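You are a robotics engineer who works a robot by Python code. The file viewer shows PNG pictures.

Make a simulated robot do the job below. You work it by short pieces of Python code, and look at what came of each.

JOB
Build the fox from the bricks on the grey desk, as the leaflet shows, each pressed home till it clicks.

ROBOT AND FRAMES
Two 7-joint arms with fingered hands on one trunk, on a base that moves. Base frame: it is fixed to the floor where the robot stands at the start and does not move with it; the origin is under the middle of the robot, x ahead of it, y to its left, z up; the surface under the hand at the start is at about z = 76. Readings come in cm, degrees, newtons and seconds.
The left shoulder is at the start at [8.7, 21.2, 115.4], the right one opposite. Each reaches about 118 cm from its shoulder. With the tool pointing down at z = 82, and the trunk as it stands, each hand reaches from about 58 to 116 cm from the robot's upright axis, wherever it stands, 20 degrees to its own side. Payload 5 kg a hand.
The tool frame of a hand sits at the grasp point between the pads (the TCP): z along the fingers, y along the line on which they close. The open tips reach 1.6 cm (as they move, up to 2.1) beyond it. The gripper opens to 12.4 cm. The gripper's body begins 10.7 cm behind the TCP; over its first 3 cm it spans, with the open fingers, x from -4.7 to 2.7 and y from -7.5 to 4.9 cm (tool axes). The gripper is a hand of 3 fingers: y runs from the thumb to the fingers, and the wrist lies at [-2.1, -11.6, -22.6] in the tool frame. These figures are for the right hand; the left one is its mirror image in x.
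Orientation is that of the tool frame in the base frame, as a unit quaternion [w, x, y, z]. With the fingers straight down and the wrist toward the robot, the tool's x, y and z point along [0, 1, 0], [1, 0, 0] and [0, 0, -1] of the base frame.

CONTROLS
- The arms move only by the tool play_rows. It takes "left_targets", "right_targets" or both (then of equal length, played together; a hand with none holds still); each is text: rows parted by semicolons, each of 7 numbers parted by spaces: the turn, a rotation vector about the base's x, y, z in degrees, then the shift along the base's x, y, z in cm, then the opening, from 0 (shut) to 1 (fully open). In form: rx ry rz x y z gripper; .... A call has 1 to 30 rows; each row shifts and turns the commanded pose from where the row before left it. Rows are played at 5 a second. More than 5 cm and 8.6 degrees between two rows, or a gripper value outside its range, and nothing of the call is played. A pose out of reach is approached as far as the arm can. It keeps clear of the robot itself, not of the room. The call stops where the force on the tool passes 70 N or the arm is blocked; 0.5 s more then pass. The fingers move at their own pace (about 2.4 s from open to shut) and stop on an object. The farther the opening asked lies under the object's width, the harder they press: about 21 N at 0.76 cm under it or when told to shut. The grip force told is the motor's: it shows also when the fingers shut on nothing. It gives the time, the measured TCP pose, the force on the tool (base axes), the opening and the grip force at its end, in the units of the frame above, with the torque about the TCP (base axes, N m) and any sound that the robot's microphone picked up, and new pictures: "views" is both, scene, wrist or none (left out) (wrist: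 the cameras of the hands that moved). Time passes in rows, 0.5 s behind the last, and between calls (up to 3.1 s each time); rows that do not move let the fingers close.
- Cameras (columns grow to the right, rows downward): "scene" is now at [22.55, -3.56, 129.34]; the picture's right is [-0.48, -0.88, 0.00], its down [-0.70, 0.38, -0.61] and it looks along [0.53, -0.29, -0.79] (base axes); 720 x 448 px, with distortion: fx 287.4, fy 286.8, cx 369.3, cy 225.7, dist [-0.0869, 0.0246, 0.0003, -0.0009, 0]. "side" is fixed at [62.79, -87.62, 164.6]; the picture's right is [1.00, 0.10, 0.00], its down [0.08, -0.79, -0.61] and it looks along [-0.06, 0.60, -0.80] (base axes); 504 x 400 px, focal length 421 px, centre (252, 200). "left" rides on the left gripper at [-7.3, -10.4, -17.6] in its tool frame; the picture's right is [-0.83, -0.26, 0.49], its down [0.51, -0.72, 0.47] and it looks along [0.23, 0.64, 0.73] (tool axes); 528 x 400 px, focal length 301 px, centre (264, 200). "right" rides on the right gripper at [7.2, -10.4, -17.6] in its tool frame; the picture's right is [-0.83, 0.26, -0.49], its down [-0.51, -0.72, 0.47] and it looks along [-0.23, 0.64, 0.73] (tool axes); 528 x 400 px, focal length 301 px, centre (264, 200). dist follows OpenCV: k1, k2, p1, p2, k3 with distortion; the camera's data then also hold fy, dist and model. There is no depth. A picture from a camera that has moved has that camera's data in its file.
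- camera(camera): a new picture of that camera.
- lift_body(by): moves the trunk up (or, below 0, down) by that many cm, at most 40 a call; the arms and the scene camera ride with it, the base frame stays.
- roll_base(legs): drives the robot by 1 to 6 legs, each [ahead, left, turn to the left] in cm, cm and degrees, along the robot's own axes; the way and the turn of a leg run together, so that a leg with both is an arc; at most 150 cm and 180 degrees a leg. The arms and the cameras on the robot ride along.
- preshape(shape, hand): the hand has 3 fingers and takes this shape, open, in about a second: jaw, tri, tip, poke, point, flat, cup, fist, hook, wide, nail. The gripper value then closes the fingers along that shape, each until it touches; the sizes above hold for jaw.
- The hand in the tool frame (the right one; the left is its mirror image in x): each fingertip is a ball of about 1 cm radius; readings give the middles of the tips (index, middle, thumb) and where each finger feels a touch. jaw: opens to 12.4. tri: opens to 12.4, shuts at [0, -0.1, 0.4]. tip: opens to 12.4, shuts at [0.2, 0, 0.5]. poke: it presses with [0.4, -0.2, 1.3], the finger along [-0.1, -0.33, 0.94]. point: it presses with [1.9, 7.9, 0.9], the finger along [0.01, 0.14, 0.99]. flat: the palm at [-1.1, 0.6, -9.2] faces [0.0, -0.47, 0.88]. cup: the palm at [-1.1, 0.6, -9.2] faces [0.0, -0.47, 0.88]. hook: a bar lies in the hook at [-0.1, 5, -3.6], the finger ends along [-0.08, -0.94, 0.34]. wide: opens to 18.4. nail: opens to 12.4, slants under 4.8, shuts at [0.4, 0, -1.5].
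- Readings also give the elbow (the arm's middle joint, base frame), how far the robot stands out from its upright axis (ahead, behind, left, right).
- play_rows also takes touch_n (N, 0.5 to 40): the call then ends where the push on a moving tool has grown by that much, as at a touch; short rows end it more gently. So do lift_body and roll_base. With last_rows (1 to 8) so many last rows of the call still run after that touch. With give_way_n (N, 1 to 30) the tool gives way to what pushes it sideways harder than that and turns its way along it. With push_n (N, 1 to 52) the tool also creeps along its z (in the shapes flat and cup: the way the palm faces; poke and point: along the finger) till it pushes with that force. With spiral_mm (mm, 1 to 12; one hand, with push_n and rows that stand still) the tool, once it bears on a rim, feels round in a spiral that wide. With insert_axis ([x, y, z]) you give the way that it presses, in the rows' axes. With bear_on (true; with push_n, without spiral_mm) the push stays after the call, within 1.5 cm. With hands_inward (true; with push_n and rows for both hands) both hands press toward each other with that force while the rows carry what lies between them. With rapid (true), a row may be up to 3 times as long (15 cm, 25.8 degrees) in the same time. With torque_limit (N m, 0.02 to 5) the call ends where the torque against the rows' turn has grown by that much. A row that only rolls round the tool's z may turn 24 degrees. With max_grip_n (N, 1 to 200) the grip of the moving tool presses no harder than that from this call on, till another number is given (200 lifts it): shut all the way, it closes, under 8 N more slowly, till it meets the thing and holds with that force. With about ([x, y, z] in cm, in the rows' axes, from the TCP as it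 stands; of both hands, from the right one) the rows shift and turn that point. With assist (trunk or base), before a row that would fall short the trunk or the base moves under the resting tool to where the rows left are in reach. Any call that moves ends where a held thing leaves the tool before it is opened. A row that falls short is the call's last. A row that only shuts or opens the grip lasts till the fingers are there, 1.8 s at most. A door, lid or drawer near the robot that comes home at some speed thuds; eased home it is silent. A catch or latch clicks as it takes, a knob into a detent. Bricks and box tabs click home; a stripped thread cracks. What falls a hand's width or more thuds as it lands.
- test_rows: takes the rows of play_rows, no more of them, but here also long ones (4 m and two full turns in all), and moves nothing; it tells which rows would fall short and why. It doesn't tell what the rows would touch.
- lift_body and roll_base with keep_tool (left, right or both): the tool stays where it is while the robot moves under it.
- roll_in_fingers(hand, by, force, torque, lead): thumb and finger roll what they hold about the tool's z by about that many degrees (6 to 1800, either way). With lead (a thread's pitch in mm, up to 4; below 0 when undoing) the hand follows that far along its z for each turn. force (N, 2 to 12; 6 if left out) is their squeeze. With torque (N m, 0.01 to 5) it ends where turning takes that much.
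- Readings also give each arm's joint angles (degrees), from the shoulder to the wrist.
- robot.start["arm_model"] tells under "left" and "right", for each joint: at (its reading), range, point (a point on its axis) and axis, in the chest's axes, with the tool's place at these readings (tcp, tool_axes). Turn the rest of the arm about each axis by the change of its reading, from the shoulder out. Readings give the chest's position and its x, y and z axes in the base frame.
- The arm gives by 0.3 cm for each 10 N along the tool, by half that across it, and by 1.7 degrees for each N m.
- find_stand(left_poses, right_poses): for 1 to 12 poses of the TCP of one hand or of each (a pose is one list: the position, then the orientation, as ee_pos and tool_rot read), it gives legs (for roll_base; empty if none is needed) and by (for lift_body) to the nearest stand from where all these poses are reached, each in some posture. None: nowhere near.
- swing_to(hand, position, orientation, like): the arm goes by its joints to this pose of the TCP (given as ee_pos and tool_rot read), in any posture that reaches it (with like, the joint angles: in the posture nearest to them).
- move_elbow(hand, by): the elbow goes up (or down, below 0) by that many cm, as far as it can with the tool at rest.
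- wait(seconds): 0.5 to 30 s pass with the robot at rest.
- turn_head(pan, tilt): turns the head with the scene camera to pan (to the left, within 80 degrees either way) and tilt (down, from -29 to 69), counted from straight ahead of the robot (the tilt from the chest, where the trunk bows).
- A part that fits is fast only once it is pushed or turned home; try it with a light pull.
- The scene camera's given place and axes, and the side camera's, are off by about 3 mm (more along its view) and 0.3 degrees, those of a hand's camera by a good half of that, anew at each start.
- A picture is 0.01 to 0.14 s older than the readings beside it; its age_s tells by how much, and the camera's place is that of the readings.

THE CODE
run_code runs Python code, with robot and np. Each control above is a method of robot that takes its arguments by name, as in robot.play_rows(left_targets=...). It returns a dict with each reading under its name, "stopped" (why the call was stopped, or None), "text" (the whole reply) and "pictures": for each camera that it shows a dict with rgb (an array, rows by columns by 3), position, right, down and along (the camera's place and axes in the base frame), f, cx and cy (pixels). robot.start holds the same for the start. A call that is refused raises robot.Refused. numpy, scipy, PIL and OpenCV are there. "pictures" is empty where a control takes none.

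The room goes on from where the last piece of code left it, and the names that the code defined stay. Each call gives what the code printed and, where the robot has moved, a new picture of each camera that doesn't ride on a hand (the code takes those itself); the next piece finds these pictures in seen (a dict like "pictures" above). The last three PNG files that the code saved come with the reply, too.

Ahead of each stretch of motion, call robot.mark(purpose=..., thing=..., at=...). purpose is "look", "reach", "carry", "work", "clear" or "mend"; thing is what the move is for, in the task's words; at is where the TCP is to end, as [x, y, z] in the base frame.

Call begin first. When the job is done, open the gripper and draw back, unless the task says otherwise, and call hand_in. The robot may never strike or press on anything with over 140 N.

Request:
begin()

```text
The code runs in /workdir/runs/start0.
t: 0.0
left_ee_pos: [71.51, 5.22, 102.37]
left_tool_rot: [0.0, 0.707, 0.707, -0.001]
left_contact_force: [-0.2, -1.2, 0.4]
left_ft_torque: [-0.01, 0.01, 0.0]
left_width: 12.37
left_grasp_force: 0.1
left_shape: jaw
left_fingertips: [[-0.86, 7.05, 0.39], [1.55, 7.11, 0.61], [0.01, -7.2, 0.21]]
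left_joint angles: [93.8, 25.0, -41.6, 117.5, 38.2, -115.2, 53.7]
left_elbow: [49.08, 39.29, 96.55]
right_ee_pos: [47.66, -50.37, 97.3]
right_tool_rot: [0.0, 0.707, 0.707, 0.0]
right_contact_force: [0.0, 0.2, 0.1]
right_ft_torque: [0.01, 0.0, 0.01]
right_width: 12.36
right_grasp_force: 0.0
right_shape: jaw
right_fingertips: [[0.94, 7.12, 0.39], [-1.64, 7.22, 0.49], [0.02, -7.15, 0.19]]
right_joint angles: [38.2, 146.0, -42.2, 135.1, 43.3, -0.2, 84.6]
right_elbow: [7.64, -49.83, 153.63]
trunk travel left (down, up): [-34.7, 21.7]
robot x, y, heading: [-0.0, -0.0, 0.2]
stands out: [81.1, 28.5, 48.2, 60.5]
chest position: [6.88, -0.02, 116.47]
chest axes: [[0.8413, 0.0, -0.5405], [0.0, 1.0, 0.0], [0.5405, 0.0, 0.8413]]
head pan, tilt: [-28.5, 52.6]
at 0 s; pictures: scene, side
```

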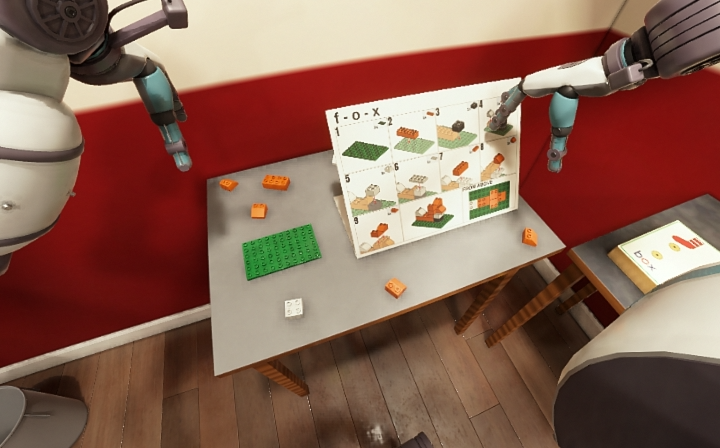

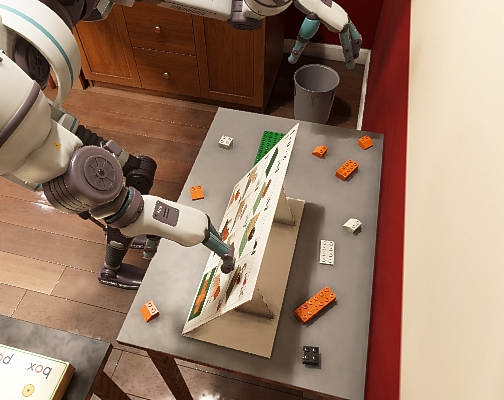

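```python
import numpy as np, cv2
from PIL import Image
print(robot.start.keys())
print(robot.start['text'])
P=robot.start['pictures']
for k,v in P.items():
    print(k,{a:b for a,b in v.items() if a!='rgb'})
def save(im,name,box=None,s=1):
    if box is not None:
        im=im[box[1]:box[3],box[0]:box[2]]
    if s!=1: im=cv2.resize(im,None,fx=s,fy=s,interpolation=cv2.INTER_CUBIC)
    Image.fromarray(im).save(name)
save(P['scene']['rgb'],'a.png',(320,70,530,265),6)
save(P['side']['rgb'],'b.png',(110,100,400,400),4)
save(P['scene']['rgb'],'c.png',(190,140,570,380),3.5)
print(robot.start['arm_model'])
```

```text
dict_keys(['stopped', 'text', 't', 'left_ee_pos', 'left_tool_rot', 'left_contact_force', 'left_ft_torque', 'left_width', 'left_grasp_force', 'left_shape', 'left_fingertips', 'left_joint angles', 'left_elbow', 'right_ee_pos', 'right_tool_rot', 'right_contact_force', 'right_ft_torque', 'right_width', 'right_grasp_force', 'right_shape', 'right_fingertips', 'right_joint angles', 'right_elbow', 'trunk travel left (down, up)', 'robot x, y, heading', 'stands out', 'chest position', 'chest axes', 'head pan, tilt', 'pictures', 'arm_model'])
t: 0.0
left_ee_pos: [71.51, 5.22, 102.37]
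left_tool_rot: [0.0, 0.707, 0.707, -0.001]
left_contact_force: [-0.2, -1.2, 0.4]
left_ft_torque: [-0.01, 0.01, 0.0]
left_width: 12.37
left_grasp_force: 0.1
left_shape: jaw
left_fingertips: [[-0.86, 7.05, 0.39], [1.55, 7.11, 0.61], [0.01, -7.2, 0.21]]
left_joint angles: [93.8, 25.0, -41.6, 117.5, 38.2, -115.2, 53.7]
left_elbow: [49.08, 39.29, 96.55]
right_ee_pos: [47.66, -50.37, 97.3]
right_tool_rot: [0.0, 0.707, 0.707, 0.0]
right_contact_force: [0.0, 0.2, 0.1]
right_ft_torque: [0.01, 0.0, 0.01]
right_width: 12.36
right_grasp_force: 0.0
right_shape: jaw
right_fingertips: [[0.94, 7.12, 0.39], [-1.64, 7.22, 0.49], [0.02, -7.15, 0.19]]
right_joint angles: [38.2, 146.0, -42.2, 135.1, 43.3, -0.2, 84.6]
right_elbow: [7.64, -49.83, 153.63]
trunk travel left (down, up): [-34.7, 21.7]
robot x, y, heading: [-0.0, -0.0, 0.2]
stands out: [81.1, 28.5, 48.2, 60.5]
chest position: [6.88, -0.02, 116.47]
chest axes: [[0.8413, 0.0, -0.5405], [0.0, 1.0, 0.0], [0.5405, 0.0, 0.8413]]
head pan, tilt: [-28.5, 52.6]
scene {'position': array([ 22.55,  -3.56, 129.34]), 'right': array([-0.4774, -0.8787,  0.    ]), 'down': array([-0.6979,  0.3792, -0.6076]), 'along': array([ 0.5339, -0.2901, -0.7942]), 'f': 287.4, 'cx': 369.3, 'cy': 225.7, 'fy': 286.8, 'dist': array([-0.0869,  0.0246,  0.0003, -0.0009,  0.    ]), 'model': 'radial', 'age_s': 0.028}
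right {'position': array([ 37.21, -43.37, 114.95]), 'right': array([ 0.2633, -0.8306,  0.4906]), 'down': array([-0.7218, -0.5071, -0.471 ]), 'along': array([ 0.6401, -0.2302, -0.733 ]), 'f': 301.2, 'cx': 264.0, 'cy': 200.0, 'age_s': 0.051}
left {'position': array([ 61.04,  -1.94, 120.02]), 'right': array([-0.2619, -0.8303, -0.4917]), 'down': array([-0.7228,  0.5065, -0.4702]), 'along': array([ 0.6395,  0.2323, -0.7329]), 'f': 301.2, 'cx': 264.0, 'cy': 200.0, 'age_s': 0.034}
side {'position': array([ 62.79, -87.62, 164.6 ]), 'right': array([0.9954, 0.0961, 0.    ]), 'down': array([ 0.0765, -0.7918, -0.6059]), 'along': array([-0.0582,  0.6031, -0.7955]), 'f': 421.2, 'cx': 252.0, 'cy': 200.0, 'age_s': 0.041}
{'left': {'at': [93.8, 24.98, -41.65, 117.48, 38.16, -115.17, 53.68], 'range': [[-66.0, 170.0], [-23.0, 147.0], [-147.0, 147.0], [2.0, 144.0], [-164.0, 164.0], [-115.0, 115.0], [-172.0, 172.0]], 'point': [[2.0, 12.79, 0.0], [2.0, 21.17, 0.0], [14.98, 27.23, 0.86], [46.1, 39.21, 5.62], [46.35, 29.25, 16.27], [39.96, 7.35, 35.79], [45.12, 7.36, 33.89]], 'axis': [[0.0, -1.0, 0.0], [-0.0663, 0.0, 0.9978], [-0.9045, -0.4223, -0.0601], [0.3589, -0.6774, -0.6421], [0.2129, 0.7293, -0.6503], [-0.2792, -0.5924, -0.7557], [-0.938, -0.0002, 0.3467]], 'slides': [False, False, False, False, False, False, False], 'tcp': [61.89, 5.22, 23.08], 'tool_axes': [[-0.0002, 1.0, 0.0], [0.8414, 0.0002, 0.5405], [0.5405, 0.0001, -0.8414]]}, 'right': {'at': [38.23, 146.01, -42.16, 135.14, 43.33, -0.23, 84.62], 'range': [[-66.0, 170.0], [-23.0, 147.0], [-147.0, 147.0], [2.0, 144.0], [-164.0, 164.0], [-115.0, 115.0], [-172.0, 172.0]], 'point': [[2.0, -12.8, 0.0], [2.0, -21.17, 0.0], [-5.36, -29.2, 9.35], [-19.62, -49.92, 31.74], [-5.59, -52.7, 28.92], [22.58, -52.58, 18.53], [27.74, -52.59, 16.62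]], 'axis': [[0.0, -1.0, 0.0], [-0.7855, 0.0, -0.6189], [-0.5131, -0.5591, 0.6513], [0.2708, 0.6145, 0.7409], [0.9382, 0.0038, -0.3461], [0.3449, -0.0943, 0.9339], [0.9381, -0.0002, -0.3464]], 'slides': [False, False, False, False, False, False, False], 'tcp': [44.52, -50.45, 5.82], 'tool_axes': [[0.0003, 1.0, 0.0004], [0.8412, -0.0005, 0.5407], [0.5407, 0.0002, -0.8412]]}}
at 0 s; pictures: a.png, b.png, c.png
```

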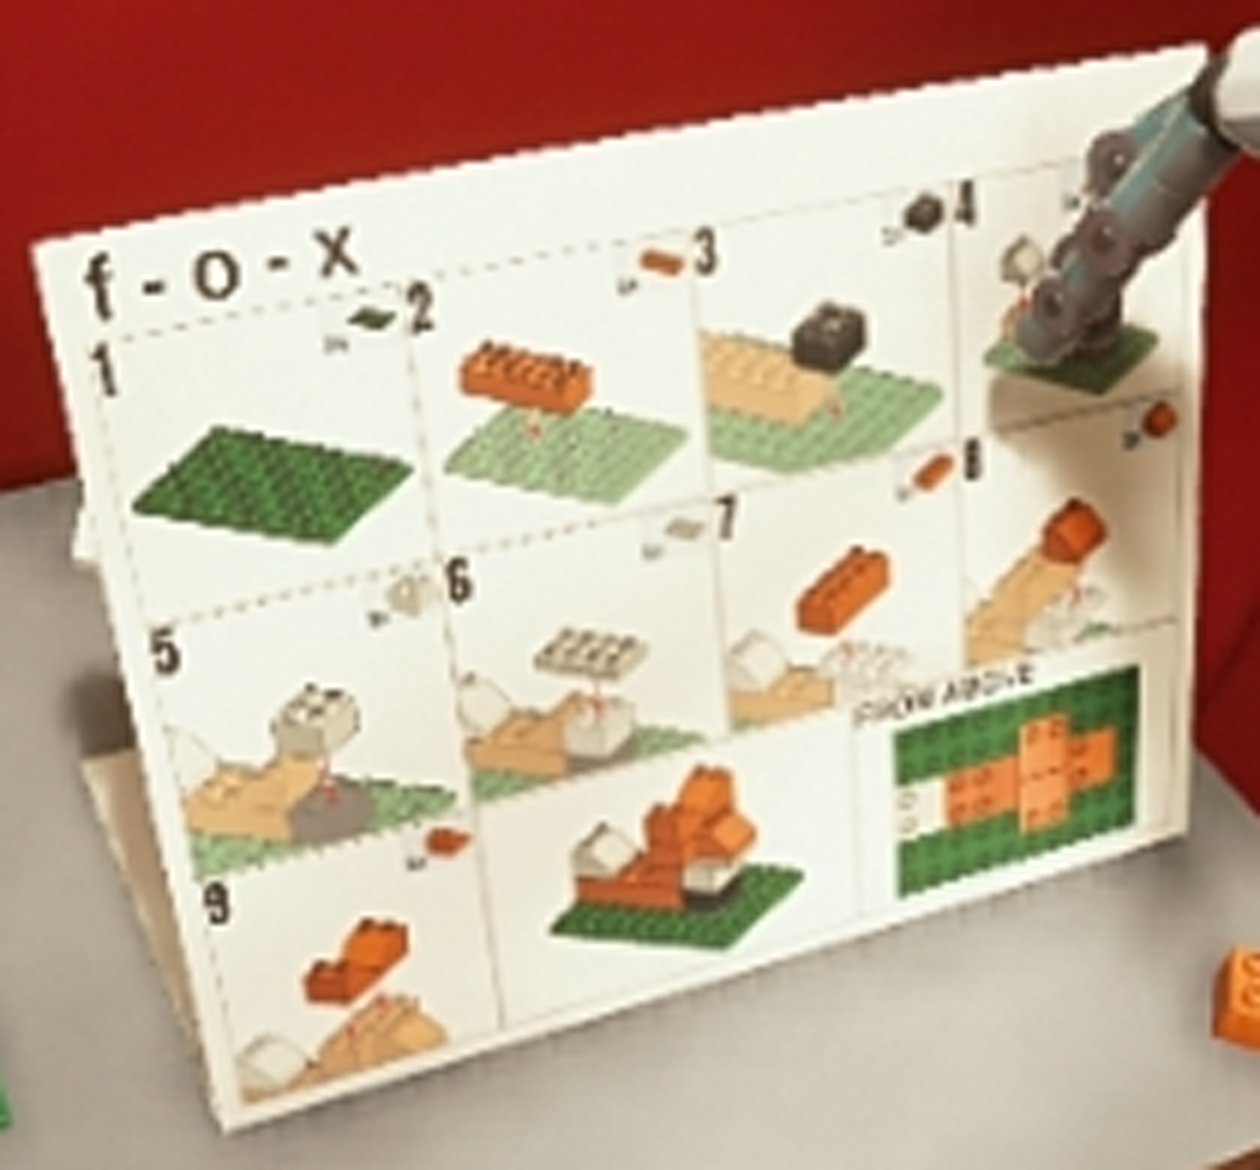

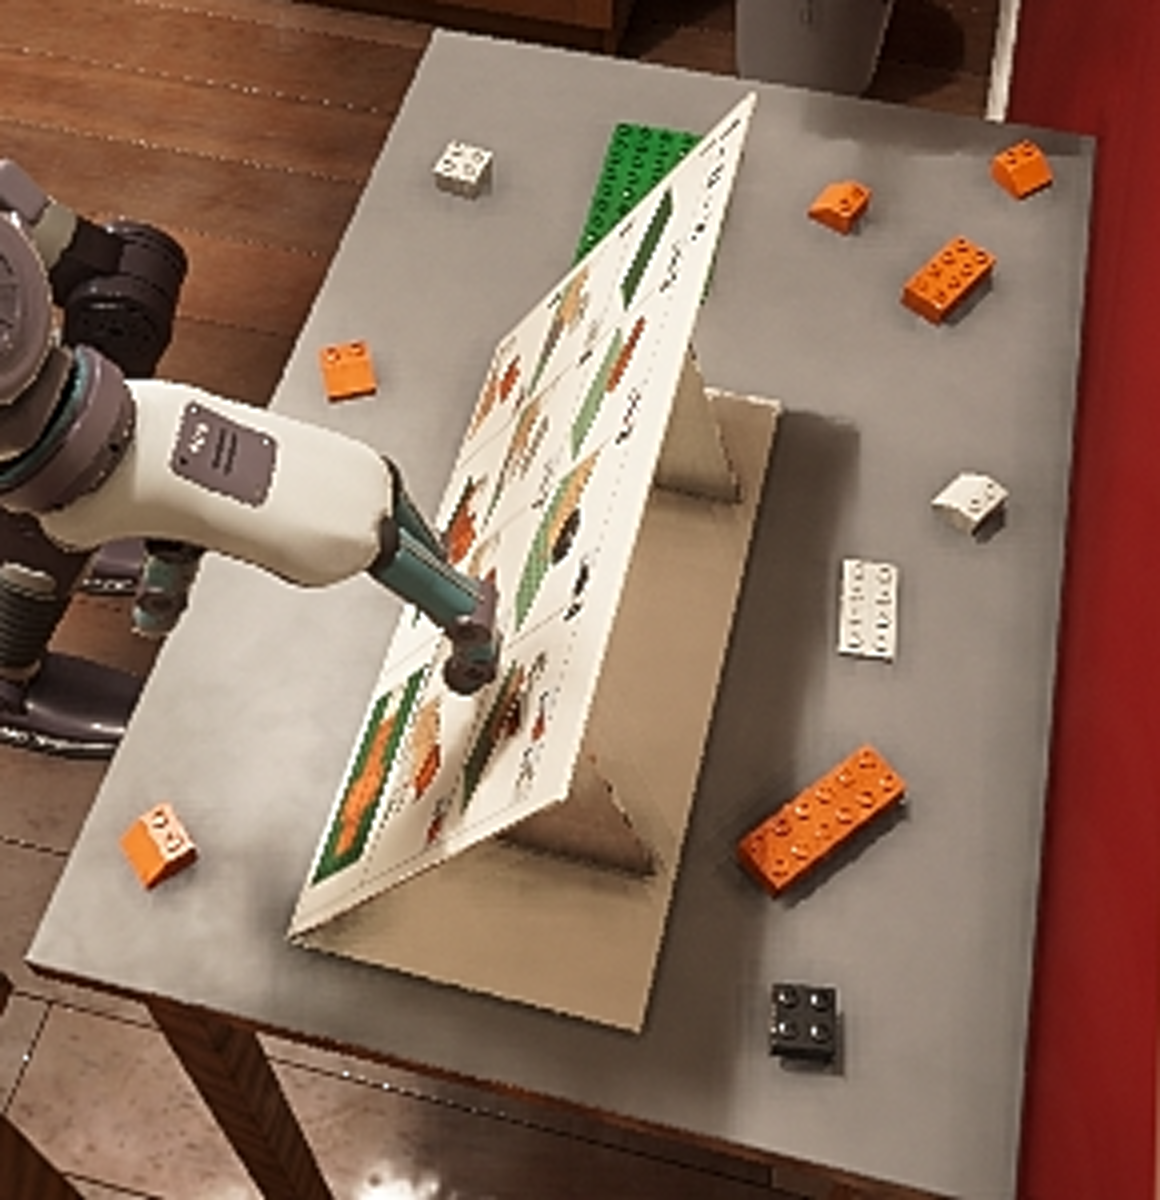

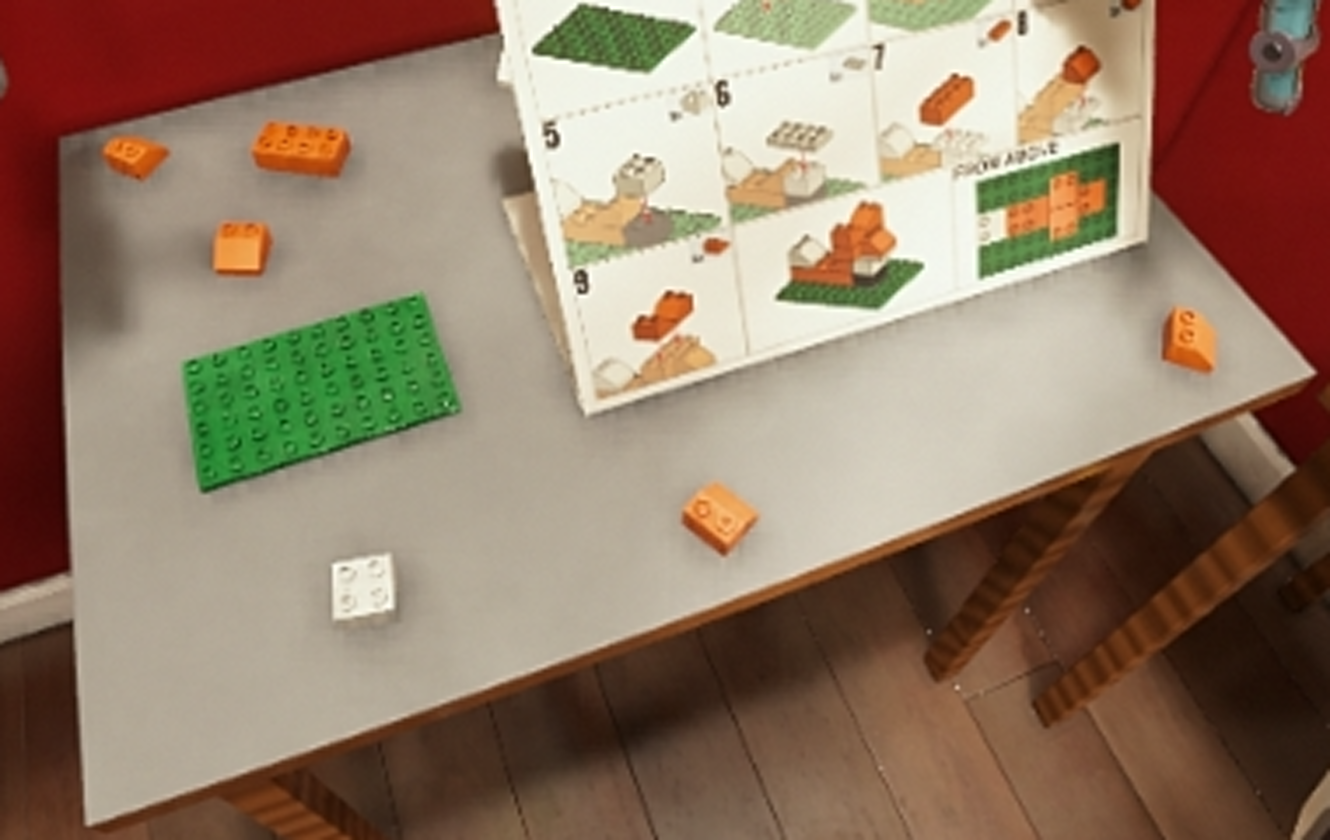

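```python
save(P['right']['rgb'],'a.png',None,2.5)
save(P['left']['rgb'],'b.png',None,2.5)
save(P['side']['rgb'],'c.png',None,2.5)
```

```text
at 0 s; pictures: a.png, b.png, c.png
```

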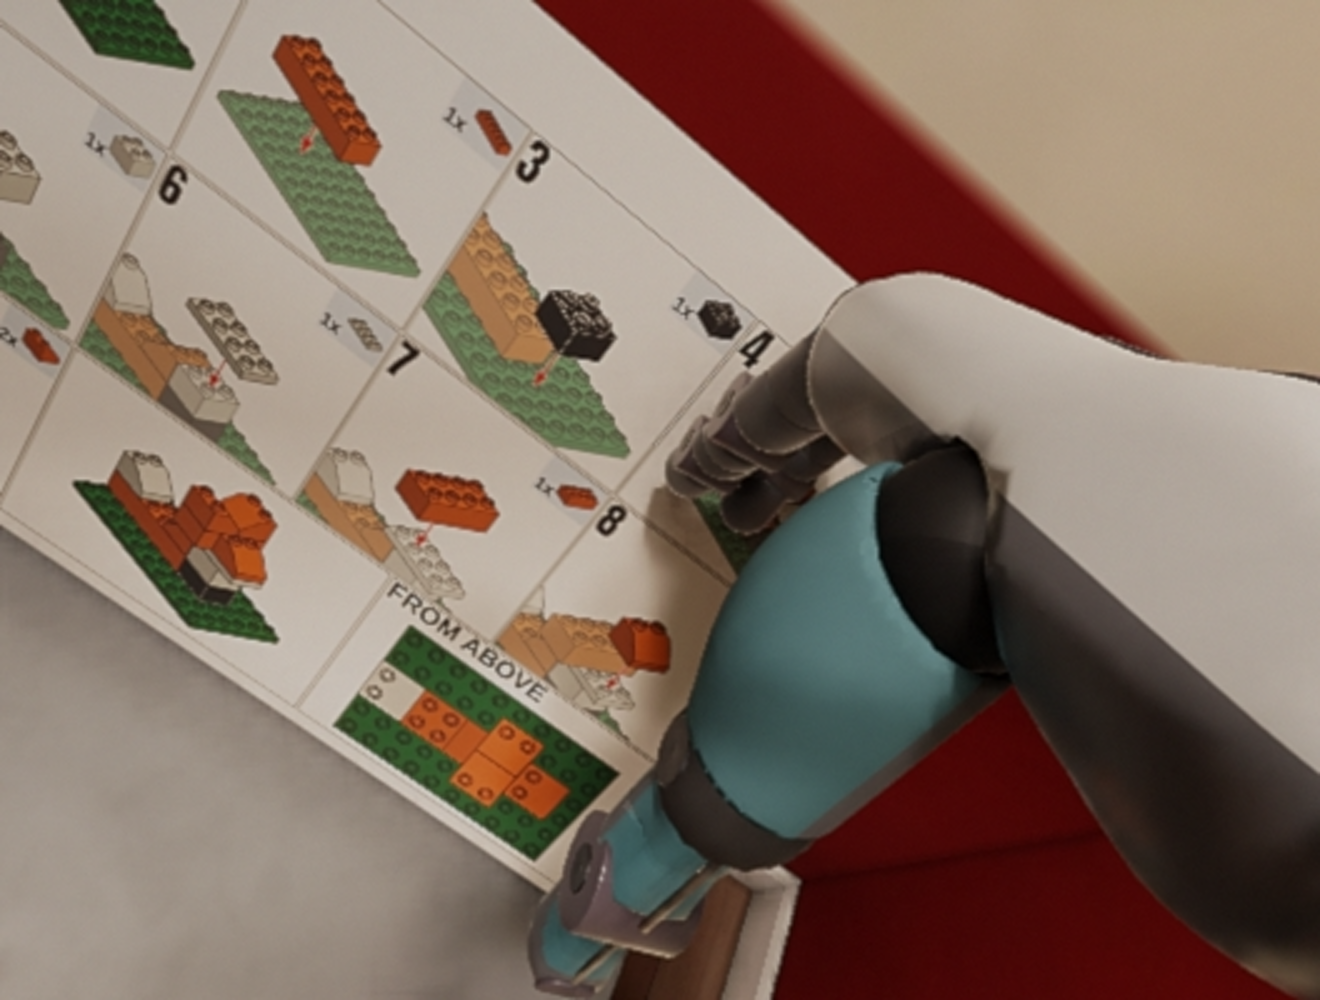

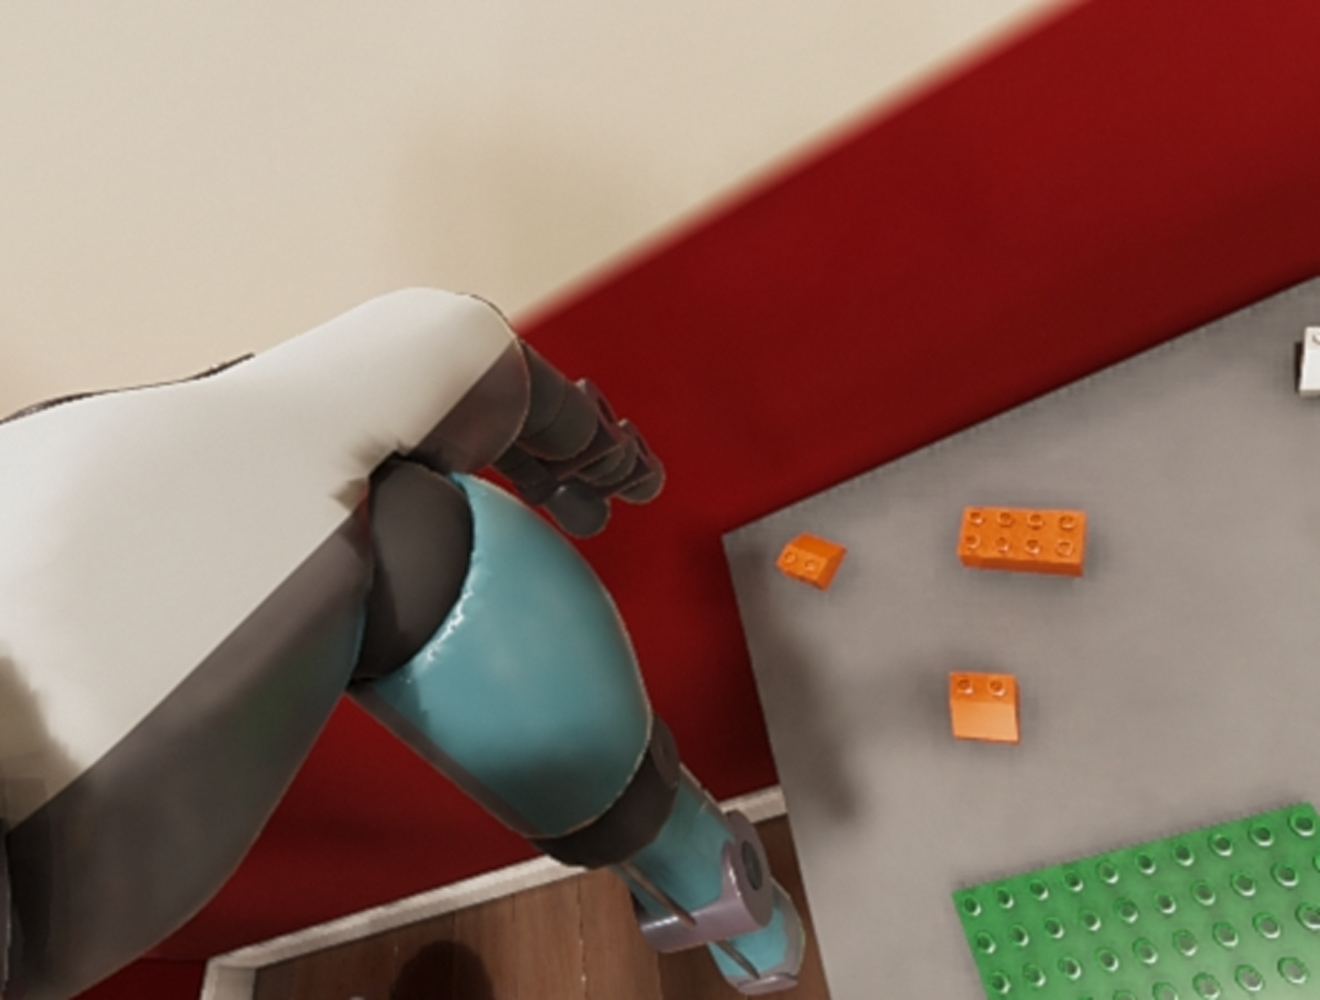

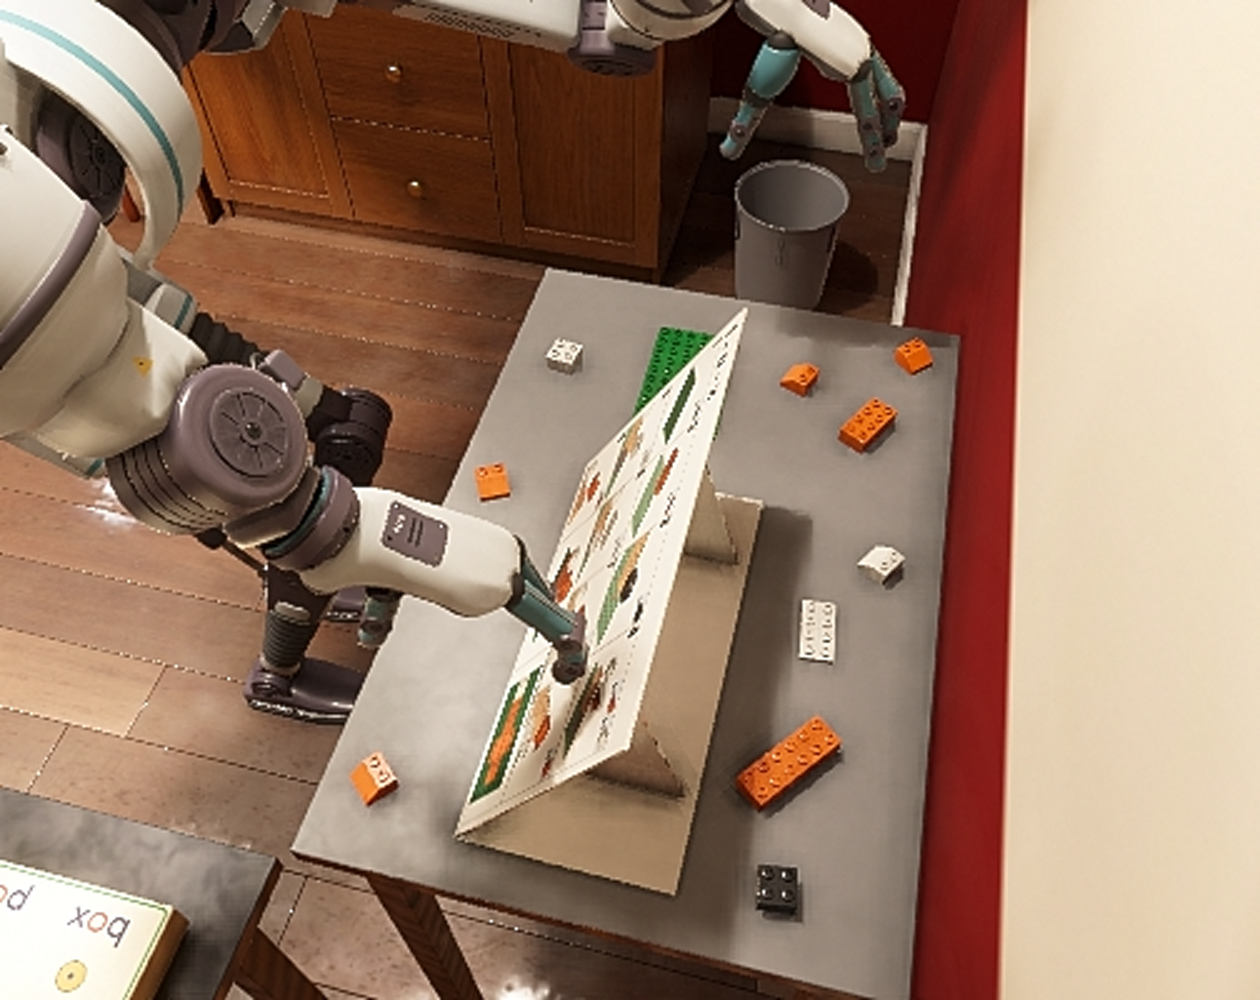

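```python
from scipy.spatial.transform import Rotation as Rot
from scipy.optimize import least_squares
def camR(c): return np.array([c['right'],c['down'],c['along']],float)
def proj(c,X):
    X=np.atleast_2d(np.array(X,float)); q=(X-c['position'])@camR(c).T
    x=q[:,0]/q[:,2]; y=q[:,1]/q[:,2]
    if 'dist' in c and c['dist'] is not None:
        k1,k2,p1,p2,k3=c['dist']; r2=x*x+y*y; d=1+k1*r2+k2*r2*r2+k3*r2**3
        x,y=x*d+2*p1*x*y+p2*(r2+2*x*x), y*d+p1*(r2+2*y*y)+2*p2*x*y
    return np.stack([c['f']*x+c['cx'],c.get('fy',c['f'])*y+c['cy']],1)
def ray(c,uv):
    uv=np.array(uv,float)
    x=(uv[0]-c['cx'])/c['f']; y=(uv[1]-c['cy'])/c.get('fy',c['f'])
    if 'dist' in c and c['dist'] is not None:
        k1,k2,p1,p2,k3=c['dist']; x0,y0=x,y
        for i in range(30):
            r2=x*x+y*y; d=1+k1*r2+k2*r2*r2+k3*r2**3
            x,y=(x0-(2*p1*x*y+p2*(r2+2*x*x)))/d,(y0-(p1*(r2+2*y*y)+2*p2*x*y))/d
    v=np.array([x,y,1.])@camR(c); return v/np.linalg.norm(v)
def onz(c,uv,z):
    r=ray(c,uv); return c['position']+r*(z-c['position'][2])/r[2]
def tri(obs):
    A=np.zeros((3,3)); b=np.zeros(3)
    for c,uv in obs:
        r=ray(c,uv); M=np.eye(3)-np.outer(r,r); A+=M; b+=M@c['position']
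    X=np.linalg.solve(A,b)
    return X,[np.round(proj(c,X)[0]-uv,1) for c,uv in obs]
def avg(cam,n=6):
    ims=[];
    for i in range(n):
        r=robot.camera(camera=cam); c=r['pictures'][cam]; ims.append(c['rgb'].astype(float))
    c=dict(c); c['rgb']=np.clip(np.mean(ims,0)+.5,0,255).astype(np.uint8); return c
np.set_printoptions(precision=2,suppress=True,linewidth=160)
r=robot.camera(camera='scene'); print(r['text'])
S0=avg('scene'); D0=avg('side'); L0=avg('left'); R0=avg('right')
sc=lambda x,y:(190+x/3.5,140+y/3.5)
sd=lambda x,y:(110+x/4,100+y/4)
sa=lambda x,y:(320+x/6,70+y/6)
print('desk near-left',tri([(S0,sc(86,825)),(D0,sd(436,30))]))
print('desk far-left',tri([(S0,sc(60,137)),(D0,sd(1095,138)),(L0,(722/2.5,536/2.5))]))
print('desk near-right',tri([(S0,sc(1315,373)),(D0,sd(27,958))]))
print('leaf TL',tri([(S0,sa(32,243)),(D0,sd(754,92))]))
print('leaf TR',tri([(S0,sa(1205,43)),(D0,sd(567,797))]))
print('leaf BR',tri([(S0,sa(1187,832)),(D0,sd(290,937))]))
print('leaf BL',tri([(S0,sa(226,1133)),(D0,sd(498,340))]))
for n,p in dict(white22=(463,158),slA=(348,365),slB=(160,840),slC=(842,200),slD=(1022,165),o24=(948,272),wsl=(975,497),wpl=(868,607),o26=(822,812),blk=(803,1015)).items():
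    print(n,onz(D0,sd(*p),77.9))
for p in [(640,1030),(780,400),(708,390),(1018,1195)]: print(onz(D0,sd(*p),76))
for p in [(183,362),(424,293),(460,408),(203,488)]: print('plate',onz(S0,sc(*p),76.4))
```

```text
taken
desk near-left (array([42.4 , 15.84, 75.73]), [array([1.1, 0.6]), array([ 0.5, -0.5])])
desk far-left (array([93.44,  8.35, 75.99]), [array([0.7, 1. ]), array([ 0.5, -0.9]), array([ 0.3, -0.8])])
desk near-right (array([ 31.48, -60.  ,  75.91]), [array([0.3, 0.1]), array([ 0.3, -0.1])])
leaf TL (array([ 66.26, -18.73, 102.51]), [array([0.4, 0.3]), array([ 0.3, -0.3])])
leaf TR (array([ 60.03, -60.12, 102.55]), [array([-0.3, -0.2]), array([-0.4,  0.2])])
leaf BR (array([ 45.13, -57.81,  76.57]), [array([-0.1, -0.1]), array([-0.1,  0. ])])
leaf BL (array([ 51.23, -16.39,  76.78]), [array([0.2, 0.1]), array([ 0.2, -0.1])])
white22 [46.73 -0.63 77.9 ]
slA [ 41.78 -20.4   77.9 ]
slB [ 37.4  -53.71  77.9 ]
slC [74.13 -2.22 77.9 ]
slD [87.1   2.55 77.9 ]
o24 [81.36 -8.39 77.9 ]
wsl [ 82.28 -26.99  77.9 ]
wpl [ 75.59 -35.5   77.9 ]
o26 [ 72.95 -48.67  77.9 ]
blk [ 72.05 -59.69  77.9 ]
[ 63.91 -60.65  76.  ]
[ 70.26 -19.1   76.  ]
[ 65.48 -18.72  76.  ]
[ 82.76 -66.72  76.  ]
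plate [67.35  4.59 76.4 ]
plate [ 65.15 -11.23  76.4 ]
plate [55.69 -9.86 76.4 ]
plate [57.8   5.71 76.4 ]
at 0 s; pictures: none, as the robot has not moved
```

```python
LTL=np.array([66.26,-18.73,102.51]);LTR=np.array([60.03,-60.12,102.55]);LBR=np.array([45.13,-57.81,76.57]);LBL=np.array([51.23,-16.39,76.78])
def rect(c,O,U,V,u0,u1,v0,v1,ppc):
    us=np.arange(u0,u1,1/ppc); vs=np.arange(v0,v1,1/ppc)
    uu,vv=np.meshgrid(us,vs)
    X=O+uu.reshape(-1,1)*U+vv.reshape(-1,1)*V
    p=proj(c,X).astype(np.float32)-0.5
    return cv2.remap(c['rgb'],p[:,0].reshape(uu.shape),p[:,1].reshape(uu.shape),cv2.INTER_CUBIC)
LU=(LTR-LTL+LBR-LBL); LU/=np.linalg.norm(LU); LV=(LBL-LTL+LBR-LTR); LV/=np.linalg.norm(LV)
print(LU,LV,np.linalg.norm(LTR-LTL),np.linalg.norm(LBL-LTL))
save(rect(S0,LTL,LU,LV,-1,43,-1,31,35),'a.png')
im=rect(R0,LTL,LU,LV,-1,43,-1,31,40)
im=np.clip(im.astype(float)*1.35,0,255).astype(np.uint8)
save(im,'b.png')
im=rect(R0,LTL,LU,LV,10,42,19,31,55)
save(np.clip(im.astype(float)*1.35,0,255).astype(np.uint8),'c.png')
```

```text
[-0.15 -0.99 -0.  ] [-0.5   0.08 -0.86] 41.856261180377786 29.889954834358658
at 0 s; pictures: a.png, b.png, c.png
```

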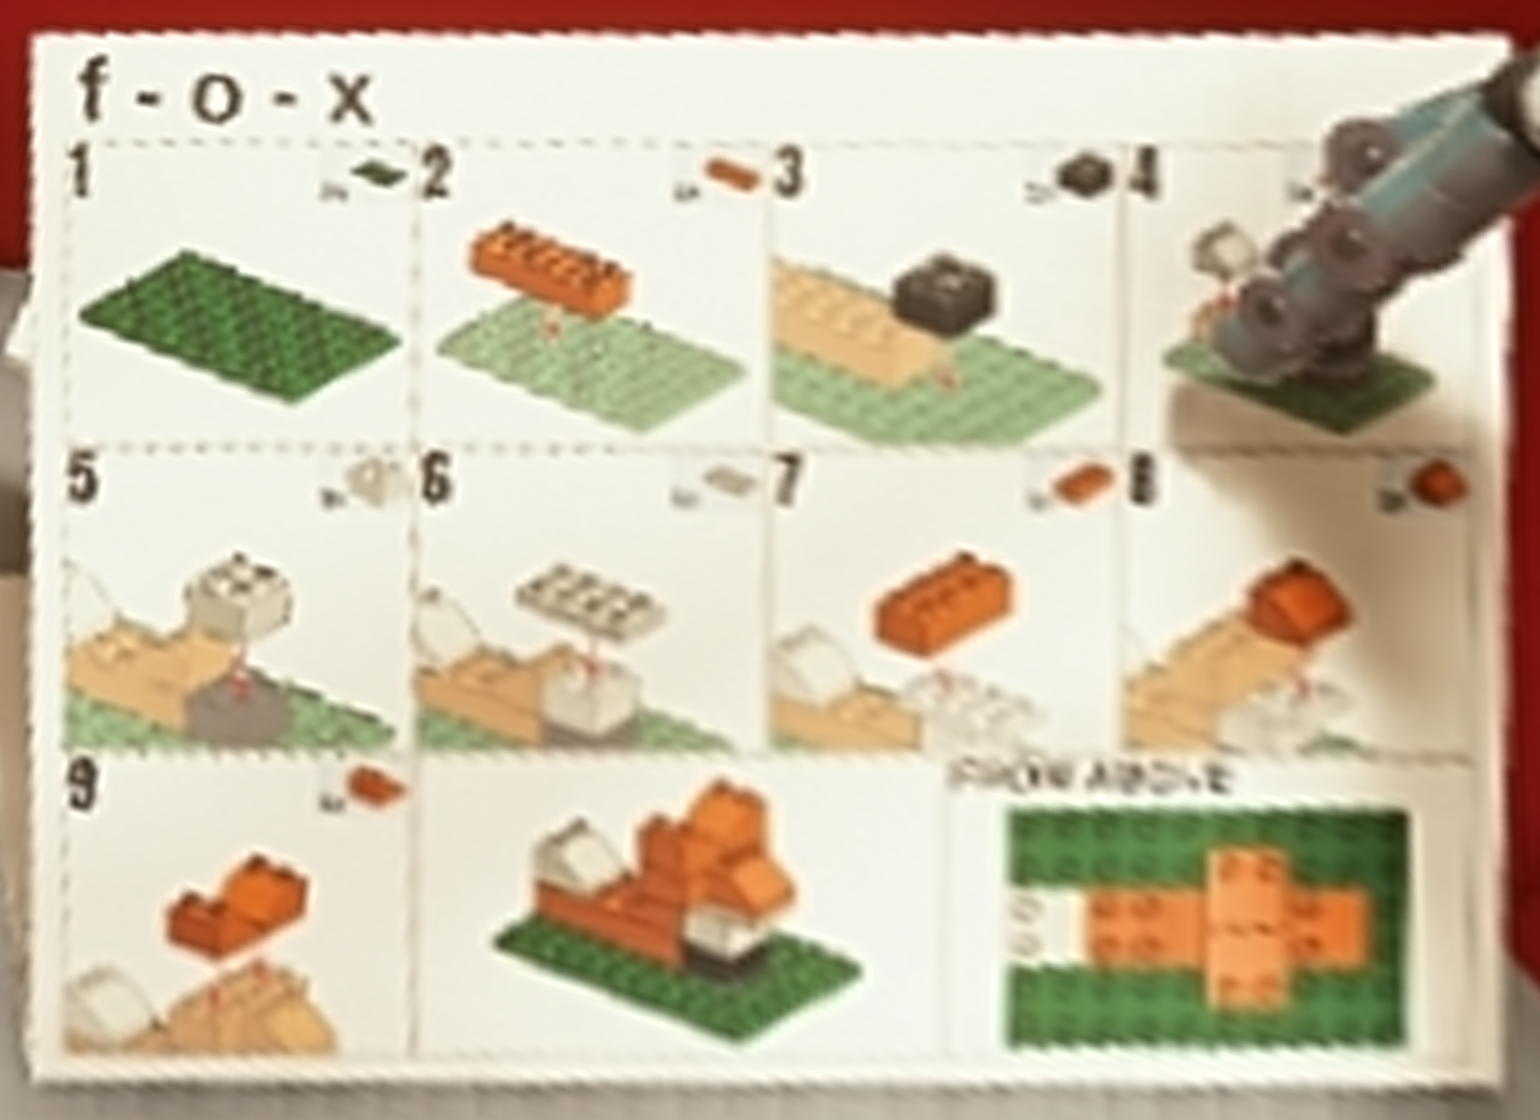

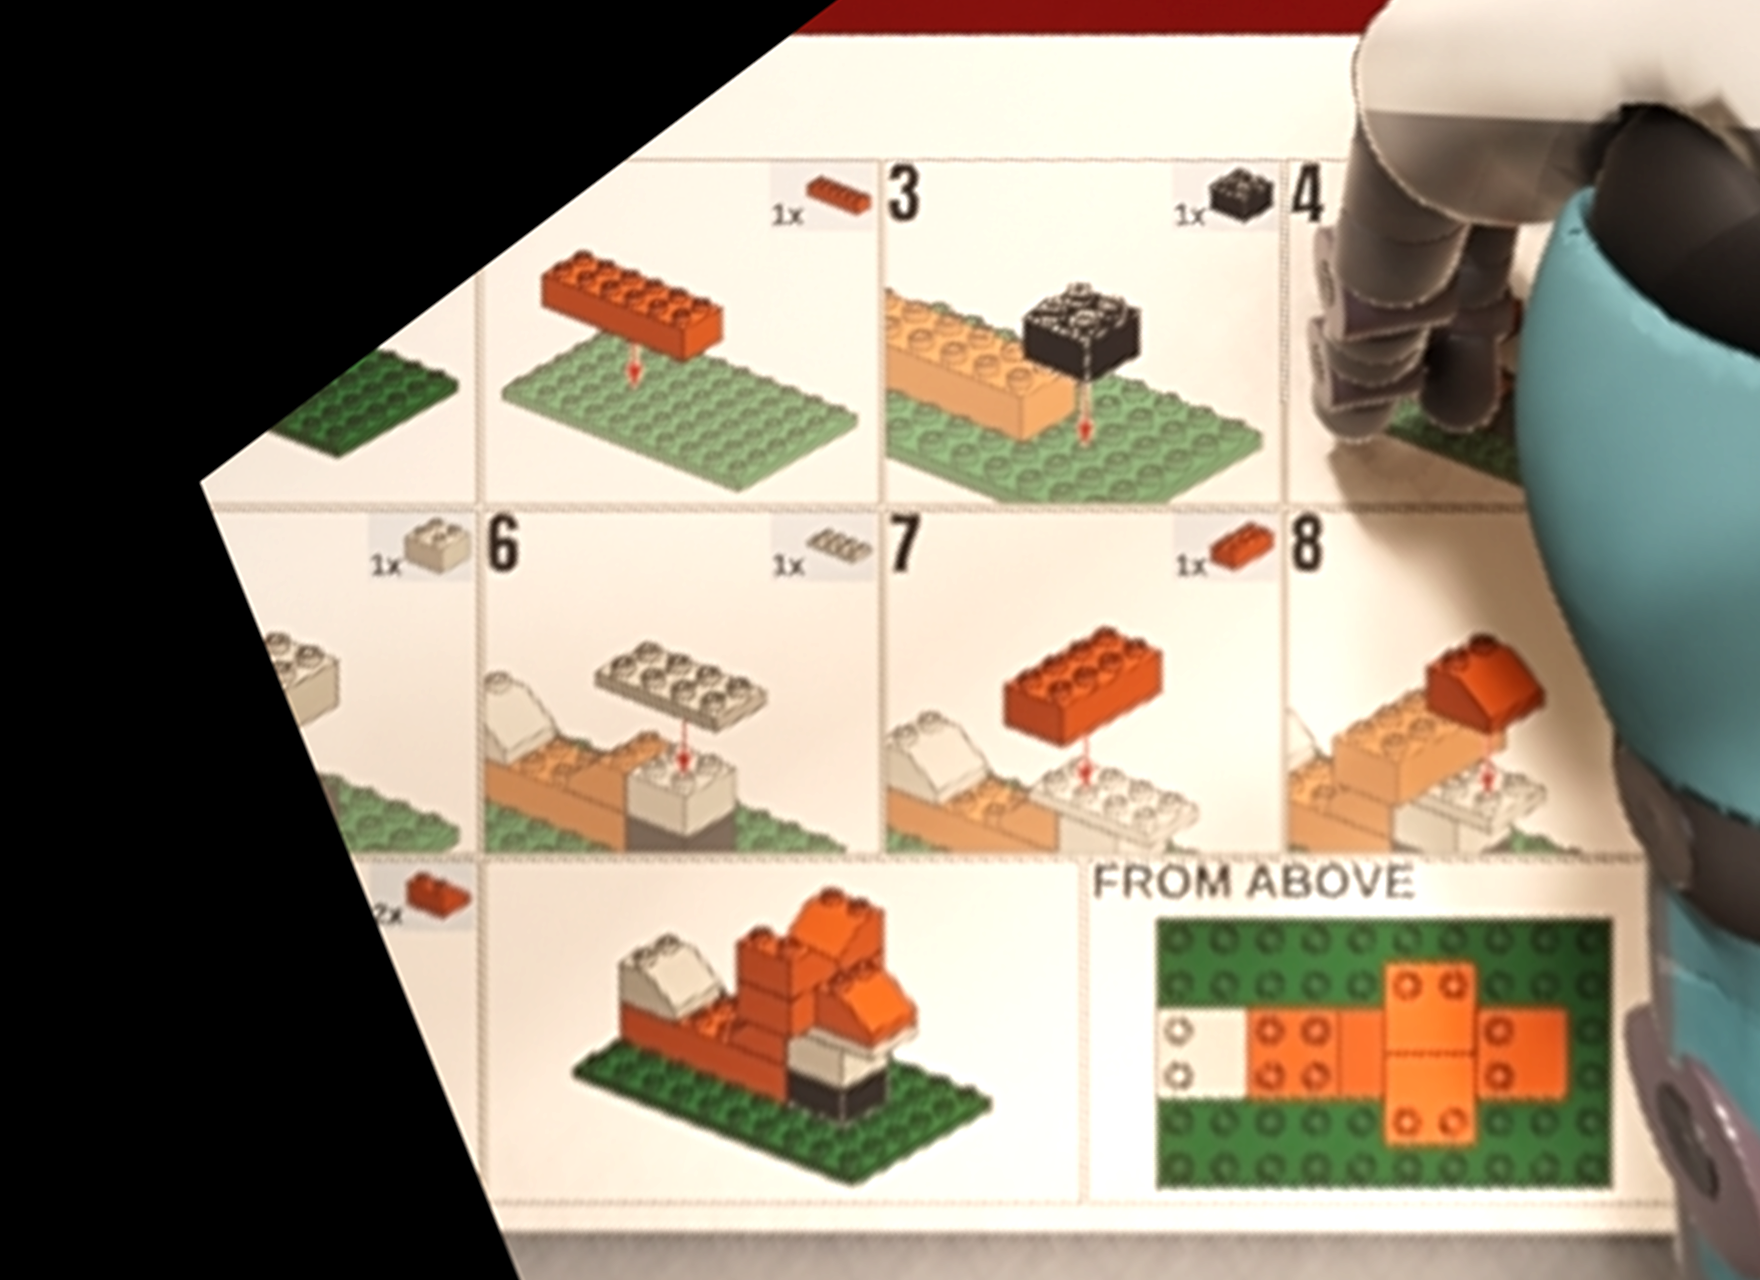

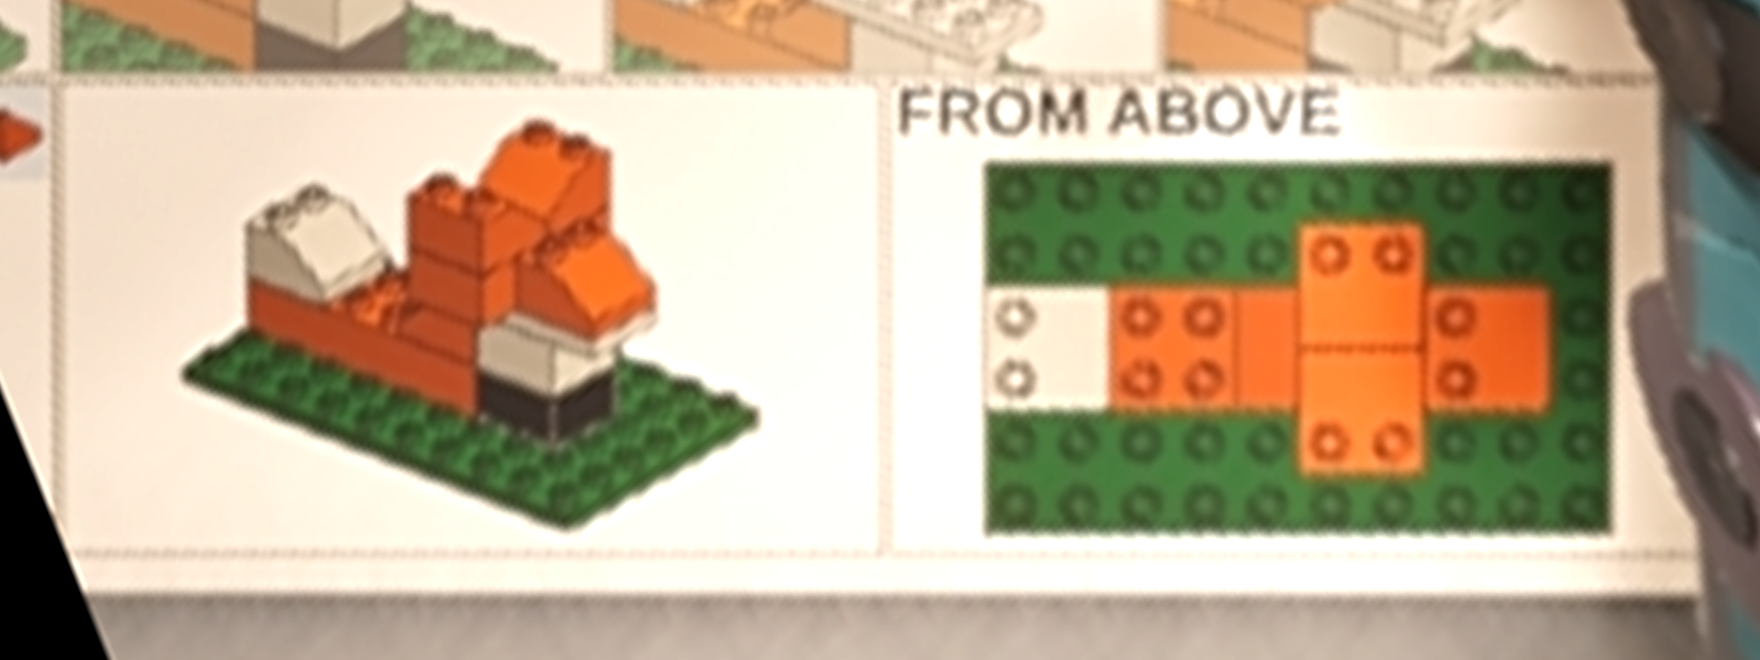

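```python
lib = r'''
import numpy as np, cv2
from scipy.spatial.transform import Rotation as Rot
from scipy.optimize import least_squares
PITCH=1.6; BH=1.92; STR=0.47; STH=0.42; LIP=0.4; GAP=0.01
def Rz(a):
    a=np.radians(a); return np.array([[np.cos(a),-np.sin(a),0],[np.sin(a),np.cos(a),0],[0,0,1]])
def Rx(a): return Rot.from_rotvec([np.radians(a),0,0]).as_matrix()
def Ry(a): return Rot.from_rotvec([0,np.radians(a),0]).as_matrix()
def q2R(q): return Rot.from_quat([q[1],q[2],q[3],q[0]]).as_matrix()
def R2q(R):
    q=Rot.from_matrix(R).as_quat(); return [float(q[3]),float(q[0]),float(q[1]),float(q[2])]
def shape(nx,ny,h=BH,slope=False,lip=None,sr=None,sh=None):
    """origin at bottom centre; slope falls toward +x, studs on the -x column"""
    lip=LIP if lip is None else lip
    a=nx*PITCH/2-GAP; b=ny*PITCH/2-GAP
    prof=[(-a,0),(a,0),(a,lip),(0,h),(-a,h)] if slope else [(-a,0),(a,0),(a,h),(-a,h)]
    F=[]
    F.append((np.array([(x,-b,z) for x,z in prof]),np.array([0,-1.,0])))
    F.append((np.array([(x,b,z) for x,z in prof]),np.array([0,1.,0])))
    n=len(prof)
    for i in range(n):
        p,q=prof[i],prof[(i+1)%n]; N=np.array([q[1]-p[1],0,-(q[0]-p[0])]); N=N/np.linalg.norm(N)
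        F.append((np.array([(p[0],-b,p[1]),(q[0],-b,q[1]),(q[0],b,q[1]),(p[0],b,p[1])]),N))
    st=[((i-(nx-1)/2)*PITCH,(j-(ny-1)/2)*PITCH,h) for i in range(1 if slope else nx) for j in range(ny)]
    return dict(F=F,st=np.array(st),sr=STR if sr is None else sr,sh=STH if sh is None else sh,h=h,a=a,b=b)
'''
open('lib1.py','w').write(lib); exec(lib)
# wall: red/cream boundary line
def edgepts(c,cols=None,rows=None):
    im=c['rgb'].astype(float); g=im[:,:,1]; out=[]
    if cols is not None:
        for x,y0,y1 in cols:
            s=g[y0:y1,x]; m=(s[:3].mean()+s[-3:].mean())/2
            i=np.where((s[:-1]-m)*(s[1:]-m)<=0)[0]
            if len(i): i=i[0]; out.append((x+.5,y0+i+(m-s[i])/(s[i+1]-s[i])+.5))
    else:
        for y,x0,x1 in rows:
            s=g[y,x0:x1]; m=(s[:3].mean()+s[-3:].mean())/2
            i=np.where((s[:-1]-m)*(s[1:]-m)<=0)[0]
            if len(i): i=i[0]; out.append((x0+i+(m-s[i])/(s[i+1]-s[i])+.5,y+.5))
    return out
obs=[(D0,p) for p in edgepts(D0,rows=[(y,392,420) for y in range(20,400,40)])]
obs+=[(S0,p) for p in edgepts(S0,cols=[(x,int(92-(x-200)*0.16)-14,int(92-(x-200)*0.16)+10) for x in range(200,560,40)])]
obs+=[(L0,p) for p in edgepts(L0,cols=[(x,max(0,int(130-(x-208)*0.58)-18),int(130-(x-208)*0.58)+18) for x in range(220,400,30)])]
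obs+=[(R0,p) for p in edgepts(R0,cols=[(x,max(0,int((x-308)*0.87)-18),int((x-308)*0.87)+18) for x in range(335,450,25)])]
def f(p):
    n=np.array([np.cos(np.radians(p[0])),np.sin(np.radians(p[0])),0]); r=[]
    for c,uv in obs:
        A=n*p[1]+[0,0,p[2]]; d=np.array([-n[1],n[0],0]); ry=ray(c,uv); m=np.cross(d,ry); m/=np.linalg.norm(m)
        r.append((A-c['position'])@m)
    return r
s=least_squares(f,[-8.3,92,100]); print(s.x,np.array(s.fun))
save(D0['rgb'],'a.png',(285,205,375,375),8)
save(S0['rgb'],'b.png',(205,165,335,325),8)
save(L0['rgb'],'c.png',(290,110,528,400),5)
```

```text
[ -8.04  91.57 100.12] [ 0.16  0.14  0.1   0.05  0.03  0.   -0.01 -0.03 -0.04 -0.04  0.2   0.16  0.1   0.08  0.05  0.02  0.01  0.02  0.05 -0.23 -0.22 -0.22 -0.21 -0.25 -0.25  0.08
  0.1   0.09  0.07  0.1 ]
at 0 s; pictures: a.png, b.png, c.png
```

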